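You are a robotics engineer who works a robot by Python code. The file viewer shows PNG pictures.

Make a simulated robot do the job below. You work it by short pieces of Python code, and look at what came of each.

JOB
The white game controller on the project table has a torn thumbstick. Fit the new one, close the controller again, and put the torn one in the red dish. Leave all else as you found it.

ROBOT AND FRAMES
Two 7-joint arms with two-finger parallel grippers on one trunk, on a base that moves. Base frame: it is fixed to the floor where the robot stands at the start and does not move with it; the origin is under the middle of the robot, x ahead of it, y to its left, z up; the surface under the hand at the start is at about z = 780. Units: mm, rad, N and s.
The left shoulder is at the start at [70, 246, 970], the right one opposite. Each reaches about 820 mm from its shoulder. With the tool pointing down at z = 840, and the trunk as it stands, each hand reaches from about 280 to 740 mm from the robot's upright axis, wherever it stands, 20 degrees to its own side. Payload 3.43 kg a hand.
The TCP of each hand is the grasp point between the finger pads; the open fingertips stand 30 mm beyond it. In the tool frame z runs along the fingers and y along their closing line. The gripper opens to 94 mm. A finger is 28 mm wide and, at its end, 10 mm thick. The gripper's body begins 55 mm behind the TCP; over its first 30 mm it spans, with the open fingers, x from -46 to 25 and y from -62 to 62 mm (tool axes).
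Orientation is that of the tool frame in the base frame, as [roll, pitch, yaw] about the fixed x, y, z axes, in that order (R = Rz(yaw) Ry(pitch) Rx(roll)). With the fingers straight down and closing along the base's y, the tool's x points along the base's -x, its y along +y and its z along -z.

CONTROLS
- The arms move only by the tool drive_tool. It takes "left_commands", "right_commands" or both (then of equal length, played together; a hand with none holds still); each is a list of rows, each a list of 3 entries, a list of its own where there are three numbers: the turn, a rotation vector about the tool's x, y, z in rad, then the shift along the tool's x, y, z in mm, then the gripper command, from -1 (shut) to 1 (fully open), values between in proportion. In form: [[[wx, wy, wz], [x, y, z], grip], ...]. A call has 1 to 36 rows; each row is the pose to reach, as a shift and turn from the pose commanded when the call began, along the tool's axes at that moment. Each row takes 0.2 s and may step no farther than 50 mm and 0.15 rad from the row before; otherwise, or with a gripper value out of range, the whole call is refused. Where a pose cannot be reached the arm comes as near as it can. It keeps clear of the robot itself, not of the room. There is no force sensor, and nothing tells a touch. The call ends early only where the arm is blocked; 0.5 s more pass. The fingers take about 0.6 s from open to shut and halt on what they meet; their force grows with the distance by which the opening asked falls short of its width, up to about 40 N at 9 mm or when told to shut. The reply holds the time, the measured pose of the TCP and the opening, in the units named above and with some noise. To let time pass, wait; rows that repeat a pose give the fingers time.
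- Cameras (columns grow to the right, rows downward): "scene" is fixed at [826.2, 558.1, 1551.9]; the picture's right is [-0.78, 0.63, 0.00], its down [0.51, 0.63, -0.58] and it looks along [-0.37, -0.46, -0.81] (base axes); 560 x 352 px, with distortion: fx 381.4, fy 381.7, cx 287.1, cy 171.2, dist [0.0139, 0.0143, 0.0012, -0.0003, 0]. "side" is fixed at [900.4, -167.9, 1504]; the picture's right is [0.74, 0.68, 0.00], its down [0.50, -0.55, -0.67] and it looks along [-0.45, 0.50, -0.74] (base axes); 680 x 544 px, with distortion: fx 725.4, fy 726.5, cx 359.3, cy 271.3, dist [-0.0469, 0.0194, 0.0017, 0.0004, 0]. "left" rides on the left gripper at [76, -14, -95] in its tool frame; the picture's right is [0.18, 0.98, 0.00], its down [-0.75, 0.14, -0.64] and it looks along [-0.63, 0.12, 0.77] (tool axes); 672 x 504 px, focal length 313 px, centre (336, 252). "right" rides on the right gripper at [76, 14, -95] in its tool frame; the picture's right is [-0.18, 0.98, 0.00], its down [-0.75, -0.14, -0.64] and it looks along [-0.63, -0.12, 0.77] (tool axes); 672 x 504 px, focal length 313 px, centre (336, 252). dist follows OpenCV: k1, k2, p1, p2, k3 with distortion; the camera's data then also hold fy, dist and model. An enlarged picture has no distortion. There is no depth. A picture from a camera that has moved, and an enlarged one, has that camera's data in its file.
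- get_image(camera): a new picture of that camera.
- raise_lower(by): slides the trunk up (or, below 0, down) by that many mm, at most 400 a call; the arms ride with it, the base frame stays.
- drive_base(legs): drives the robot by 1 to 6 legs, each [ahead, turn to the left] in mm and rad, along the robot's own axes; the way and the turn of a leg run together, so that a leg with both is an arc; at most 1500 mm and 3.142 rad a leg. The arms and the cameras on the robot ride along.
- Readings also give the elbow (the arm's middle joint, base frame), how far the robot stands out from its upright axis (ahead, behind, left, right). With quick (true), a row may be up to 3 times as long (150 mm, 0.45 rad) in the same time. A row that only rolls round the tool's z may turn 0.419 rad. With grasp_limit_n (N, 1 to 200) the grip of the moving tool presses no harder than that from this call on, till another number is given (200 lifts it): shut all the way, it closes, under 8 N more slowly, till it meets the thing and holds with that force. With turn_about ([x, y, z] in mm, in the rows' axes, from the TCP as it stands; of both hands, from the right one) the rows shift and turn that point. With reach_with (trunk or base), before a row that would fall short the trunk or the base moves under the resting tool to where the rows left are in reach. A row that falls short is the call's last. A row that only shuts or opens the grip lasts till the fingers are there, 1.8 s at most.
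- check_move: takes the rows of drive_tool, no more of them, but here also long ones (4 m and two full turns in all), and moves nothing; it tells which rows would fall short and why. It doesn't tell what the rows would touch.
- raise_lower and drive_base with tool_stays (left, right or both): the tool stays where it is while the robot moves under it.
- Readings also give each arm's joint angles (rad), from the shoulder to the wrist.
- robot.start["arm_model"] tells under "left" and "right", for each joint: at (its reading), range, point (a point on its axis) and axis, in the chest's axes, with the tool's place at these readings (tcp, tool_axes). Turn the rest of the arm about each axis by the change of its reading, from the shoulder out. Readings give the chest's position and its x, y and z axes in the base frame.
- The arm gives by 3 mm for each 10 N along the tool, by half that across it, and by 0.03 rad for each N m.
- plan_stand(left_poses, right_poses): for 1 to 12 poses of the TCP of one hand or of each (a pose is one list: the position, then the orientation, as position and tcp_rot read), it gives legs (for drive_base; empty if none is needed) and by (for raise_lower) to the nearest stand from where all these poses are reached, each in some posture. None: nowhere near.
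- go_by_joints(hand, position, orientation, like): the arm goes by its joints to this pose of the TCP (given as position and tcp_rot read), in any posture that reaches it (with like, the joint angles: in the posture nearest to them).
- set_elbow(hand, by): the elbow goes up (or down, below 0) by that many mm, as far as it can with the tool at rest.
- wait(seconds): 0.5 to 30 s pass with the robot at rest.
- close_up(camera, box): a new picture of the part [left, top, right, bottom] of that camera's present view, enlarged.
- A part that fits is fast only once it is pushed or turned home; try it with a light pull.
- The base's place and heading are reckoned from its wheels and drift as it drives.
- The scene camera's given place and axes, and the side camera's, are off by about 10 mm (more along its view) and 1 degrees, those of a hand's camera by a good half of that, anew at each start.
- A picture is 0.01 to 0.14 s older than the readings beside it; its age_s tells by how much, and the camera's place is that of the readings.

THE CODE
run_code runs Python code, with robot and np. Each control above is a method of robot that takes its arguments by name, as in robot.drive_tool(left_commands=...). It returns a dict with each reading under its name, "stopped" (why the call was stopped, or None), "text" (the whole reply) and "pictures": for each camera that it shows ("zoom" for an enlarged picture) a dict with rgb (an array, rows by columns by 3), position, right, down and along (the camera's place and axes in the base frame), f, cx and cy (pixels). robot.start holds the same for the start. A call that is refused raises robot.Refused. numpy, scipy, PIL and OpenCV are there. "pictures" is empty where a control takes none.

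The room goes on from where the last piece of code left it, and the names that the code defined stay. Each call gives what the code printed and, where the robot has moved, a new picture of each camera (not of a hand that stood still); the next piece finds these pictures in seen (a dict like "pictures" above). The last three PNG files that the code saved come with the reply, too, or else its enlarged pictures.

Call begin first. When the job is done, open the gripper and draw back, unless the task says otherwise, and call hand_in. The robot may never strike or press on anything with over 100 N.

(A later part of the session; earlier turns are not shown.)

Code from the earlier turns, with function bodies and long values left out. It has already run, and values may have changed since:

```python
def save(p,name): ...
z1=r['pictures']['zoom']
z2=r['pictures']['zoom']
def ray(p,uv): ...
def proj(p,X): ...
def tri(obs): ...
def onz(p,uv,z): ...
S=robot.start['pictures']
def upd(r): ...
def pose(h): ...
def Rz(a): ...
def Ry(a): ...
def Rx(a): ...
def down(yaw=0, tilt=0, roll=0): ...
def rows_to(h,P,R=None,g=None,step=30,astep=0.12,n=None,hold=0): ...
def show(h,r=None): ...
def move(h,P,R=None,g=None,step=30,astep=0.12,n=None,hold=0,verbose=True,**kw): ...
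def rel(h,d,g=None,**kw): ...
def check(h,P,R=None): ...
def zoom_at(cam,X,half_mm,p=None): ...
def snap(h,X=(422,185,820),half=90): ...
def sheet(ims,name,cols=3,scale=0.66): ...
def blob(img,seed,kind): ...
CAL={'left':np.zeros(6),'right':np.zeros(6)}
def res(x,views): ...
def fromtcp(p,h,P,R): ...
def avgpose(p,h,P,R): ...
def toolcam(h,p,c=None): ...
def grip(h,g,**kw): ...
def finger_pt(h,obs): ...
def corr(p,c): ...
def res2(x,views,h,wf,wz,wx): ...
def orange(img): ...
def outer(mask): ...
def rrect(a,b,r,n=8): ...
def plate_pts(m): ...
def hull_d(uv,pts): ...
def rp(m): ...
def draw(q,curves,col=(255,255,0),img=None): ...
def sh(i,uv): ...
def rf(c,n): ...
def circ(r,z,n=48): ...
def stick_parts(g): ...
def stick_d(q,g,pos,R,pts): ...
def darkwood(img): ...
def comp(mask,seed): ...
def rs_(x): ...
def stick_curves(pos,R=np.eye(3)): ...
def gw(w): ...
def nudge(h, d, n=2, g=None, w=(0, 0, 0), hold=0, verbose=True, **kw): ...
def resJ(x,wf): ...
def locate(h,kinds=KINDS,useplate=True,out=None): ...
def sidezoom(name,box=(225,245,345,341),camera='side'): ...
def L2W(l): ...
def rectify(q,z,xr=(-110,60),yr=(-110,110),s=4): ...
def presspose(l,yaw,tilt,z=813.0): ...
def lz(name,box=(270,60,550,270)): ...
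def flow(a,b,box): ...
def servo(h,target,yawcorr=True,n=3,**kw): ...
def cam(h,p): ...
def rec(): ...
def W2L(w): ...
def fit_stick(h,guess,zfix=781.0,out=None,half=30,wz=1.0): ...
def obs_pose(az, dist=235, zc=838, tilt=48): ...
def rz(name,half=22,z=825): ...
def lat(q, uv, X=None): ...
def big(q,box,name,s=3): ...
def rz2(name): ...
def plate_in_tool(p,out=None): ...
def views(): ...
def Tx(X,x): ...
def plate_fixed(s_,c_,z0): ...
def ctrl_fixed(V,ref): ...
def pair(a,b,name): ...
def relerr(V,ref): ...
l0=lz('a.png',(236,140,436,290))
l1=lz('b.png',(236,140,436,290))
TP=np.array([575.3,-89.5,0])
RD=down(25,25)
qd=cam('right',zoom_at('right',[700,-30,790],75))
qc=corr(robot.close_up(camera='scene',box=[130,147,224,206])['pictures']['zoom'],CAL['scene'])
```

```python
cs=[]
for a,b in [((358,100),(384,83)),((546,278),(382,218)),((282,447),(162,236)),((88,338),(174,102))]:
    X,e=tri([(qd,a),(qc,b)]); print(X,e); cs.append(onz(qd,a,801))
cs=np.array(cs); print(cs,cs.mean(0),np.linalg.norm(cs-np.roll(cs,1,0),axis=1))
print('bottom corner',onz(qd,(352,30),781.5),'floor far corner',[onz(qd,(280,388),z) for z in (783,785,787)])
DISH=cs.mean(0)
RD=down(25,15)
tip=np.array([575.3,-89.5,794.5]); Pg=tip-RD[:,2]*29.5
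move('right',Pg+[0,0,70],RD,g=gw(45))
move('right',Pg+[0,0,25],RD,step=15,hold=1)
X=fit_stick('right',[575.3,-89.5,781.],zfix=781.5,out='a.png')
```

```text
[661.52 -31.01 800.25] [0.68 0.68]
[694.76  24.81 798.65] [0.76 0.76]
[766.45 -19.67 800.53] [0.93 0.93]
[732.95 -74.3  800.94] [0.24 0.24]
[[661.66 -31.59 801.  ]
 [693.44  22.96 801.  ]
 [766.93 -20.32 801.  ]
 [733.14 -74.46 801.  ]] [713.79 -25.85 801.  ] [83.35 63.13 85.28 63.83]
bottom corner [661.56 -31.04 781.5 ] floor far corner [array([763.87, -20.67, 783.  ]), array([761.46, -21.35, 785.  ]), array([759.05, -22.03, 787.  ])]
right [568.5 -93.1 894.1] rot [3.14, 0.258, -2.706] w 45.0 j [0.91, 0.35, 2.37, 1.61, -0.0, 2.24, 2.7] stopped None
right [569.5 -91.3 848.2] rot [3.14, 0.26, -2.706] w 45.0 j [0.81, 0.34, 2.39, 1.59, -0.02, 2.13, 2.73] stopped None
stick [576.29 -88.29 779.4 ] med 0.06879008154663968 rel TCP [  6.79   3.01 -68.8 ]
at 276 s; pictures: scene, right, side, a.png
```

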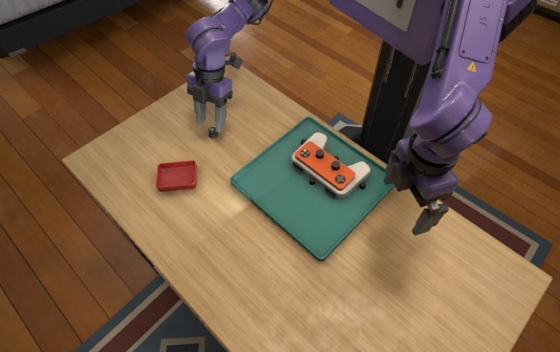

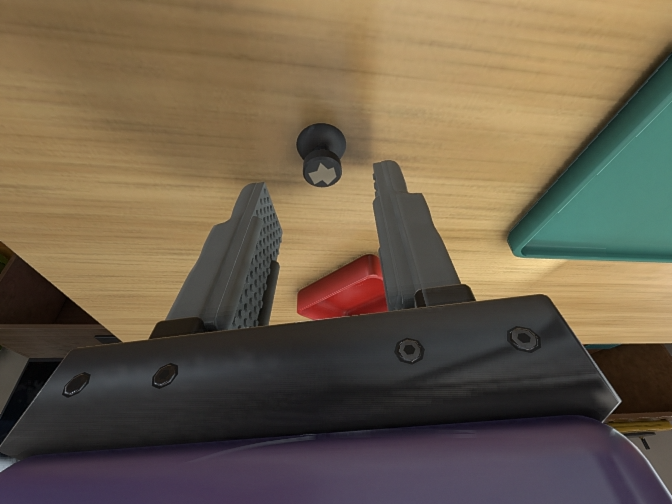

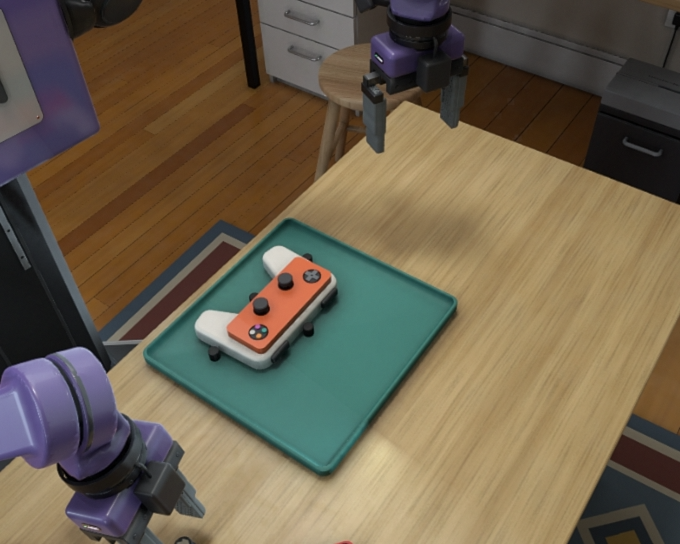

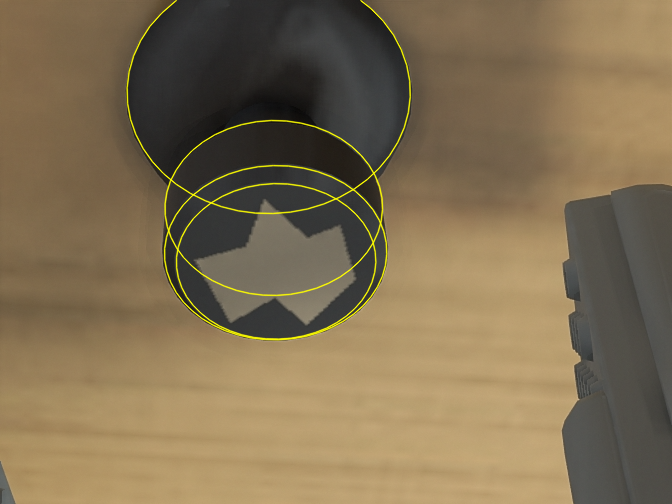

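```python
for t in [15,20,25]:
    for zz in [797,835]:
        R=down(30,t); print(t,zz); check('right',np.array([DISH[0],DISH[1],zz])-R[:,2]*29.5,R)
RD=down(30,22)
tip=np.array([576,-88.8,793.8]); Pg=tip-RD[:,2]*29.5
move('right',Pg+[0,0,15],RD,step=10)
move('right',Pg,RD,step=5,hold=1)
X=fit_stick('right',X,zfix=781,out='a.png')
grip('right',gw(26)); grip('right',-1,grasp_limit_n=20)
PG2=pose('right'); OFF=PG2[0]-X
nudge('right',[0,0,45],n=4)
```

```text
15 797
right [707. -30. 825.] right hand would fall short: row 4 (row 4: the arm is stretched; short by 5.0 mm and 0.0 rad; the last pose is in reach with the trunk moved by -50.0 mm; with reach_with the robot looks for a place from which the rows are in reach)
15 835
right [707. -30. 863.] every row is in reach
20 797
right [705. -31. 825.] every row is in reach
20 835
right [705. -31. 863.] every row is in reach
25 797
right [703. -32. 824.] every row is in reach
25 835
right [703. -32. 862.] every row is in reach
right [564.6 -95.5 834.8] rot [-3.136, 0.386, -2.616] w 45.0 j [0.68, 0.37, 2.46, 1.7, 0.0, 1.96, 2.71] stopped None
right [565.8 -96.2 821.7] rot [3.136, 0.381, -2.62] w 45.0 j [0.66, 0.36, 2.46, 1.67, 0.0, 1.93, 2.71] stopped None
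stick [574.8  -91.13 778.29] med 0.09744964436491901 rel TCP [  9.     5.07 -43.41]
right [566.  -96.1 821.3] rot [3.136, 0.381, -2.62] w 25.8 j [0.66, 0.35, 2.46, 1.67, 0.0, 1.93, 2.71] stopped None
right [566.3 -96.2 821.2] rot [3.137, 0.384, -2.621] w 17.8 j [0.66, 0.35, 2.47, 1.67, 0.0, 1.92, 2.71] stopped None
right [566.8 -93.7 865.8] rot [3.137, 0.384, -2.619] w 17.8 j [0.75, 0.38, 2.45, 1.7, 0.02, 2.04, 2.7] stopped None
at 281 s; pictures: scene, right, side, a.png
```

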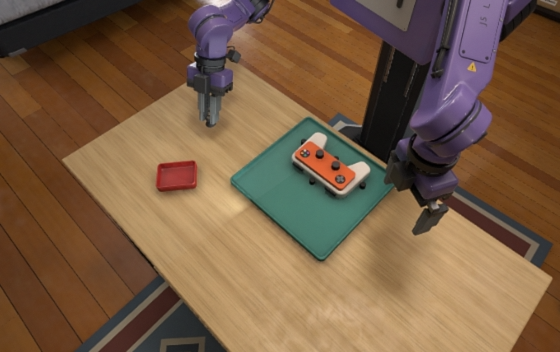

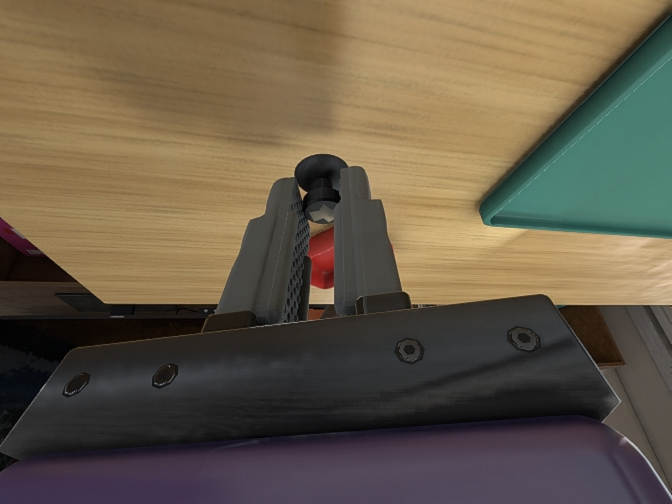

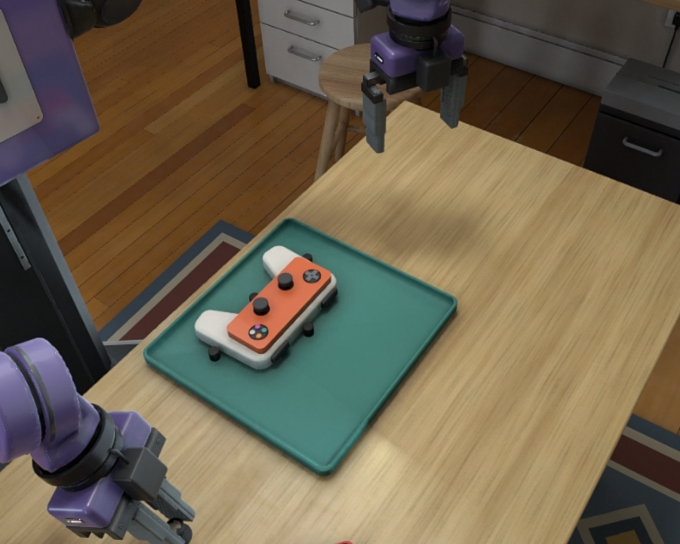

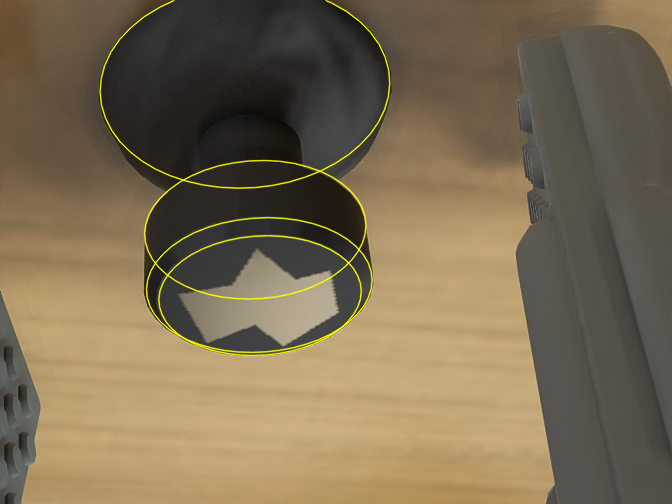

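```python
Pd=np.array([DISH[0]-9,DISH[1]-5,0])
if 'every' in check('right',Pd+[0,0,865],RD):
    move('right',Pd+[0,0,865],RD,step=25)
    if 'every' in check('right',Pd+[0,0,823],RD): move('right',Pd+[0,0,831],RD,step=8,hold=1)
def dz_(name): 
    z=robot.close_up(camera='scene',box=[130,140,224,199])['pictures']['zoom']; save(z,name); return z
dz_('b.png'); d0=robot.close_up(camera='right',box=[180,70,460,280])['pictures']['zoom']; save(d0,'a.png')
```

```text
right [705. -31. 865.] every row is in reach
right [704.7 -31.7 868.7] rot [3.141, 0.389, -2.619] w 17.8 j [1.2, -0.02, 2.33, 0.72, 0.27, 1.6, 2.67] stopped None
right [705. -31. 823.] every row is in reach
right [705.2 -30.2 828.8] rot [3.141, 0.379, -2.618] w 17.8 j [1.18, -0.05, 2.29, 0.63, 0.34, 1.48, 2.69] stopped None
at 284 s; pictures: scene, right, side, b.png, a.png
```

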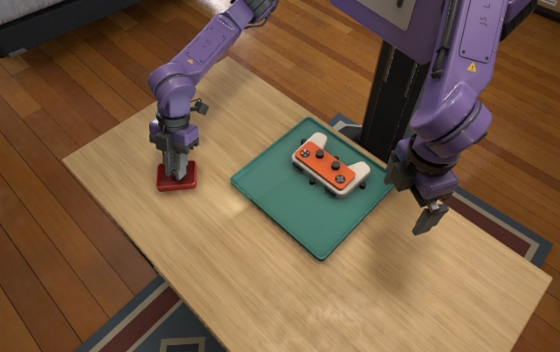

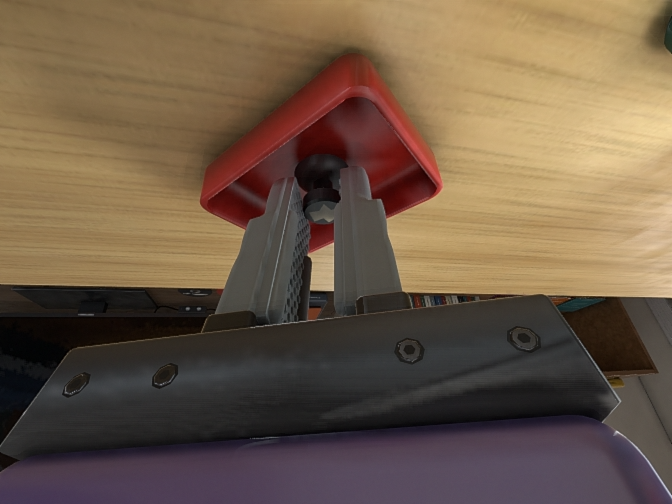

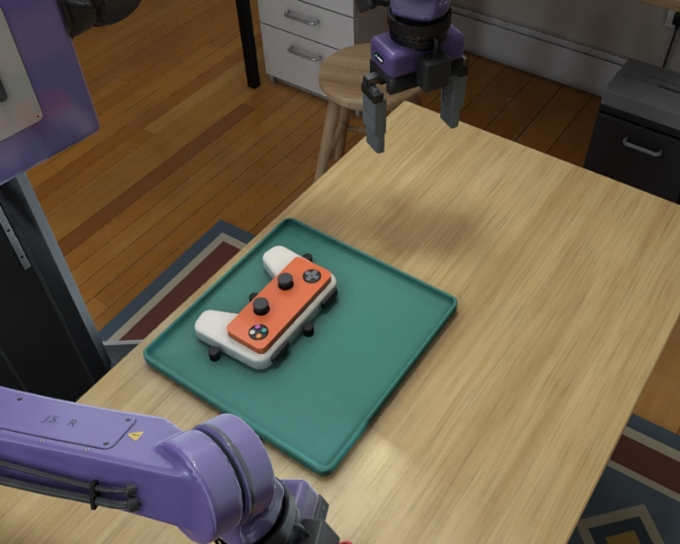

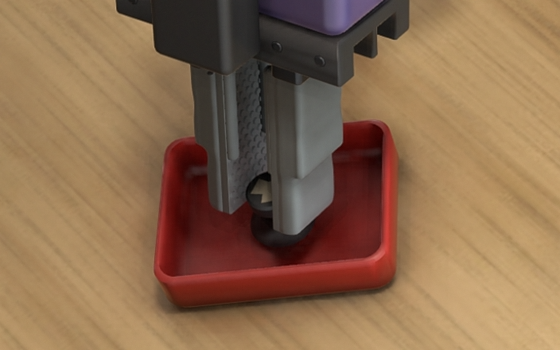

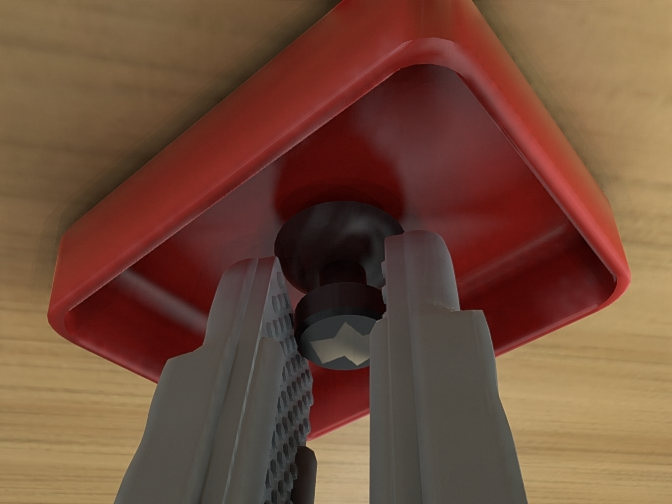

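```python
prev=d0
for dz in [-3,-1.5,-1.2]:
    nudge('right',[0,0,dz],n=3,hold=1)
    z=robot.close_up(camera='right',box=[180,70,460,280])['pictures']['zoom']; f_=flow(prev,z,(380,20,500,110)); print(f_); prev=z
    if abs(f_[0][1])<1.5*abs(dz): break
grip('right',gw(24)); grip('right',gw(30))
nudge('right',[-6,-3,50],n=6)
dz_('b.png'); save(robot.close_up(camera='right',box=[180,10,460,220])['pictures']['zoom'],'a.png')
```

```text
right [704.9 -31.  826. ] rot [-3.139, 0.38, -2.618] w 17.8 j [1.17, -0.05, 2.29, 0.63, 0.34, 1.47, 2.7] stopped None
(array([ 6.48, 17.89]), 0.98)
right [705.  -30.8 826. ] rot [-3.14, 0.38, -2.616] w 17.8 j [1.17, -0.05, 2.29, 0.62, 0.34, 1.47, 2.7] stopped None
(array([-0.98, -1.07]), 0.99)
right [704.6 -31.1 823.9] rot [-3.14, 0.38, -2.616] w 26.3 j [1.17, -0.05, 2.29, 0.63, 0.34, 1.47, 2.7] stopped None
right [704.9 -31.2 824. ] rot [-3.14, 0.38, -2.616] w 29.4 j [1.17, -0.05, 2.29, 0.63, 0.34, 1.47, 2.7] stopped None
right [699.6 -33.  874.4] rot [-3.14, 0.38, -2.616] w 29.4 j [1.21, 0.02, 2.25, 0.78, 0.33, 1.62, 2.7] stopped None
at 289 s; pictures: scene, right, side, b.png, a.png
```

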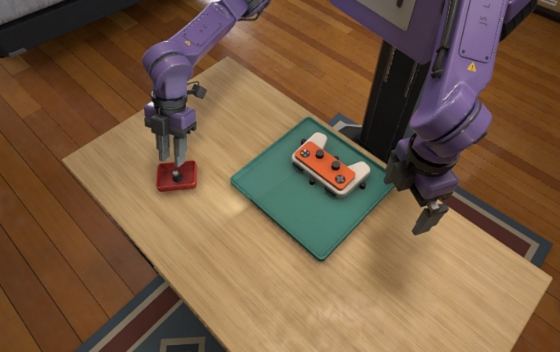

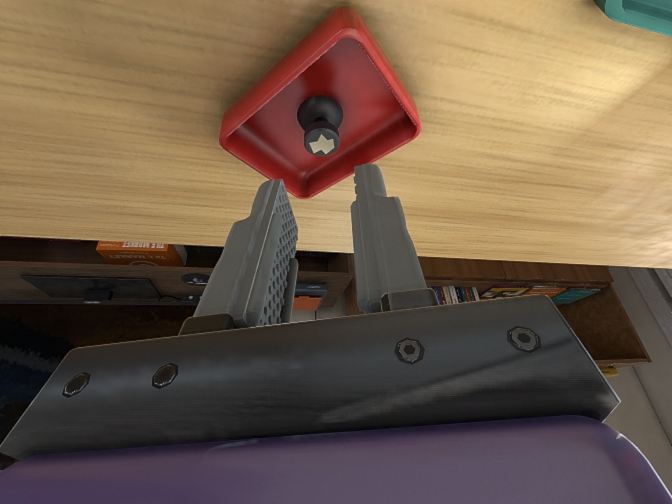

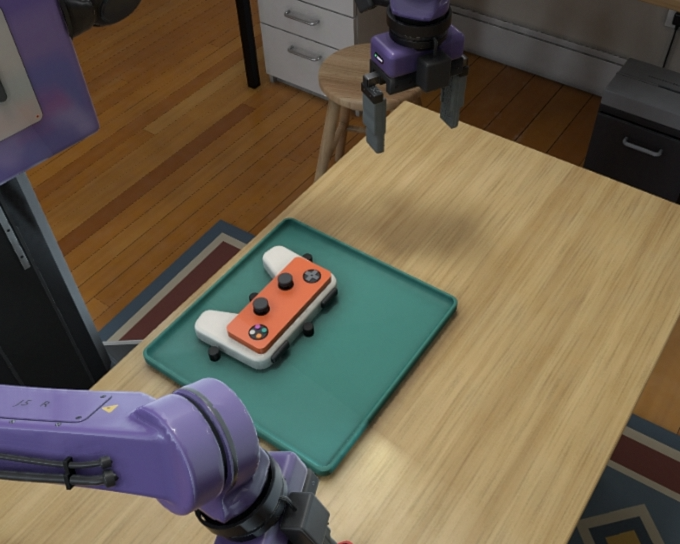

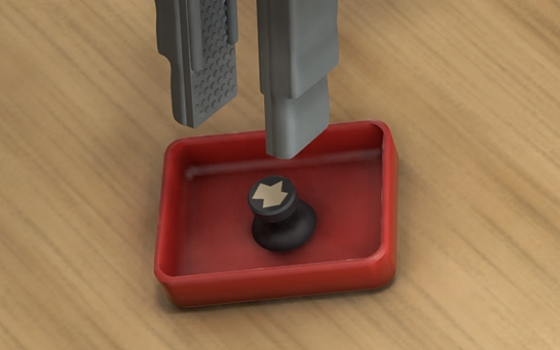

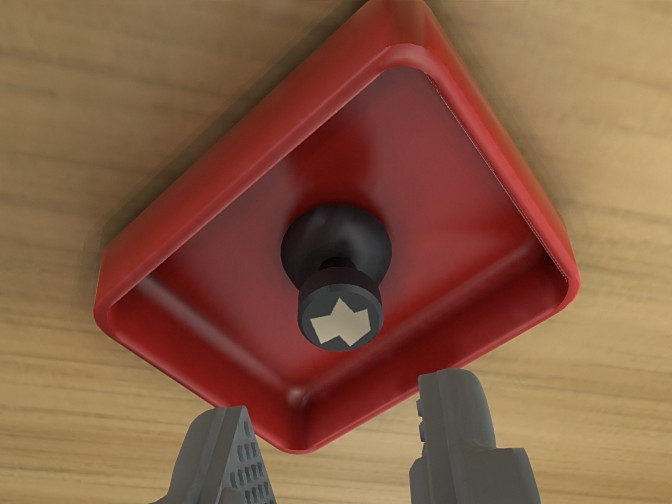

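```python
if 'every' in check('right',[500,-130,1000],down(25,10)): move('right',[500,-130,1000],down(25,10),g=1)
upd(robot.wait(seconds=2))
f1=robot.close_up(camera='side',box=[180,230,350,380])['pictures']['zoom']; pair(z1,f1,'a.png')
f2=robot.close_up(camera='scene',box=[280,120,380,210])['pictures']['zoom']; pair(z2,f2,'b.png')
pair(S['scene'],robot.get_image(camera='scene')['pictures']['scene'],'c.png')
print('plate corner',flow(z1,f1,(280,400,350,455)),'shell',flow(z1,f1,(350,395,430,485)),'buttons',flow(z1,f1,(270,335,352,400)),'dpad',flow(z1,f1,(470,138,545,195)),'plate far corner',flow(z1,f1,(545,135,590,205)))
show('left');show('right')
```

```text
right [ 500 -130 1000] every row is in reach
right [ 498.8 -131.3  998.3] rot [-3.14, 0.178, -2.709] w 93.5 j [1.28, 0.66, 2.15, 1.86, 0.42, 2.4, 2.87] stopped None
plate corner (array([6.66, 2.85]), 1.0) shell (array([6.8 , 1.87]), 0.99) buttons (array([6.12, 2.81]), 0.99) dpad (array([3.96, 1.33]), 0.98) plate far corner (array([3.94, 1.17]), 1.0)
left [455.5 399.5 991. ] rot [-3.137, -0.002, 2.792] w 93.3 j [2.69, -0.09, -0.51, 1.85, 0.67, -1.13, -0.69] stopped None
right [ 498.8 -131.2  998.4] rot [-3.14, 0.176, -2.709] w 93.5 j [1.28, 0.65, 2.15, 1.86, 0.42, 2.4, 2.86] stopped None
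at 293 s; pictures: scene, right, side, a.png, b.png, c.png
```

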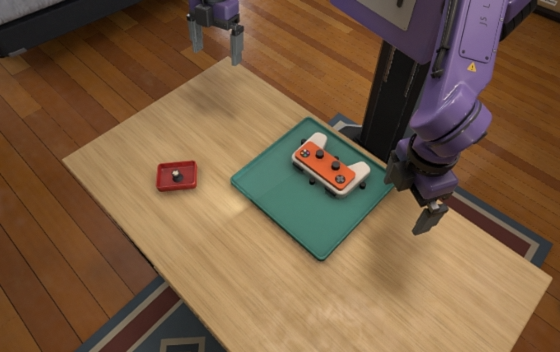

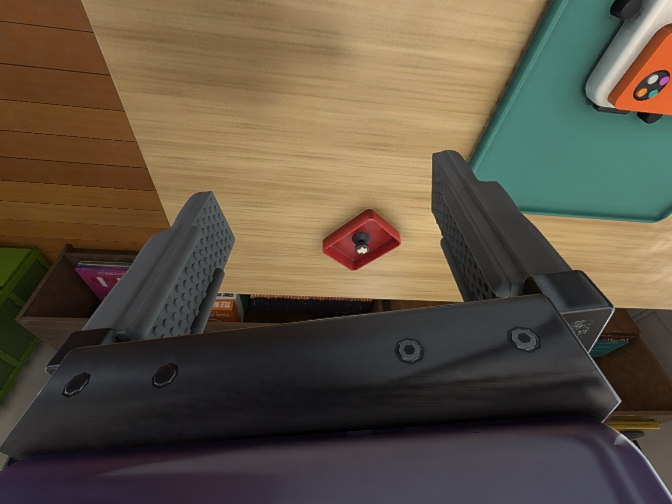

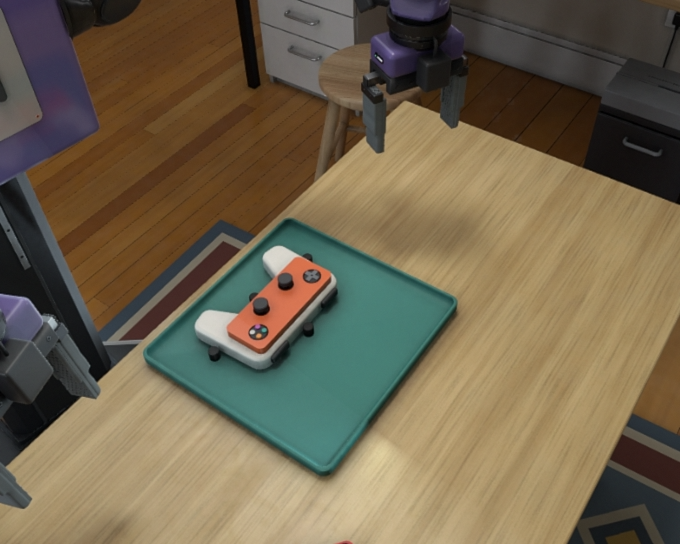

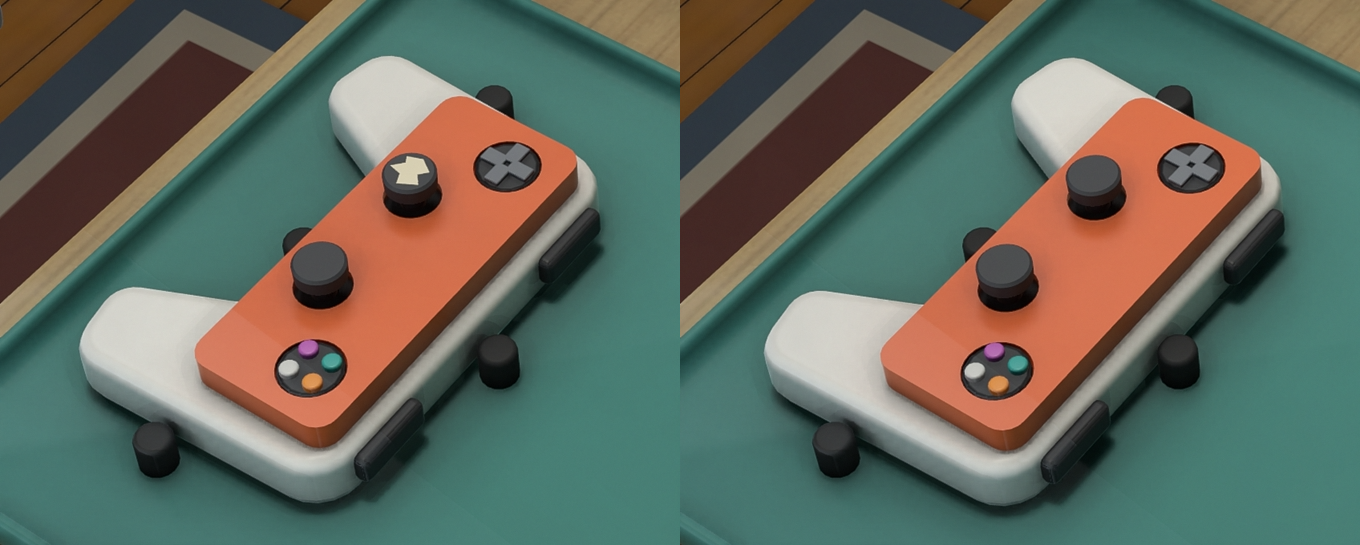

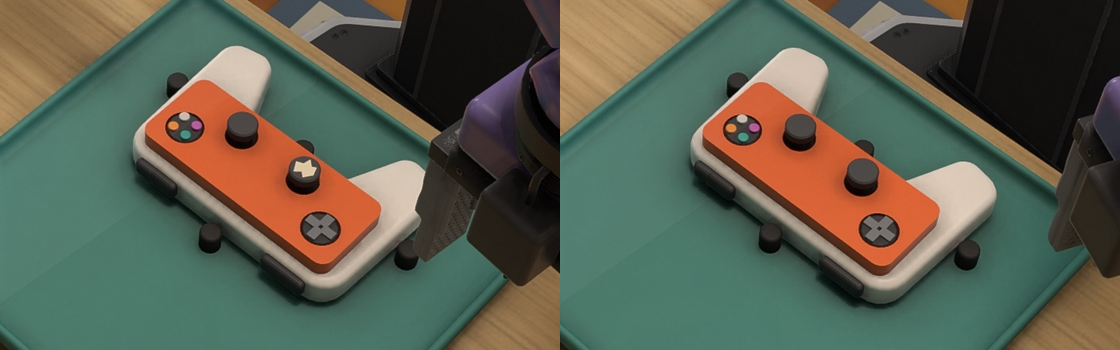

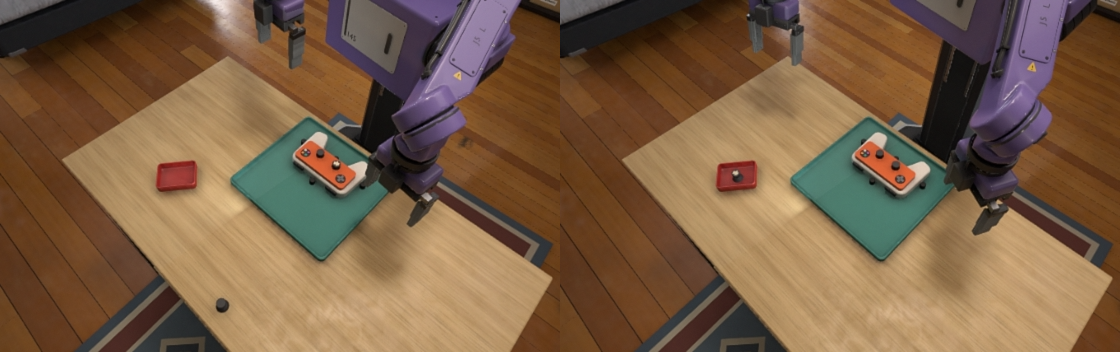

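Request:
hand_in()

```text
Handed in.
```

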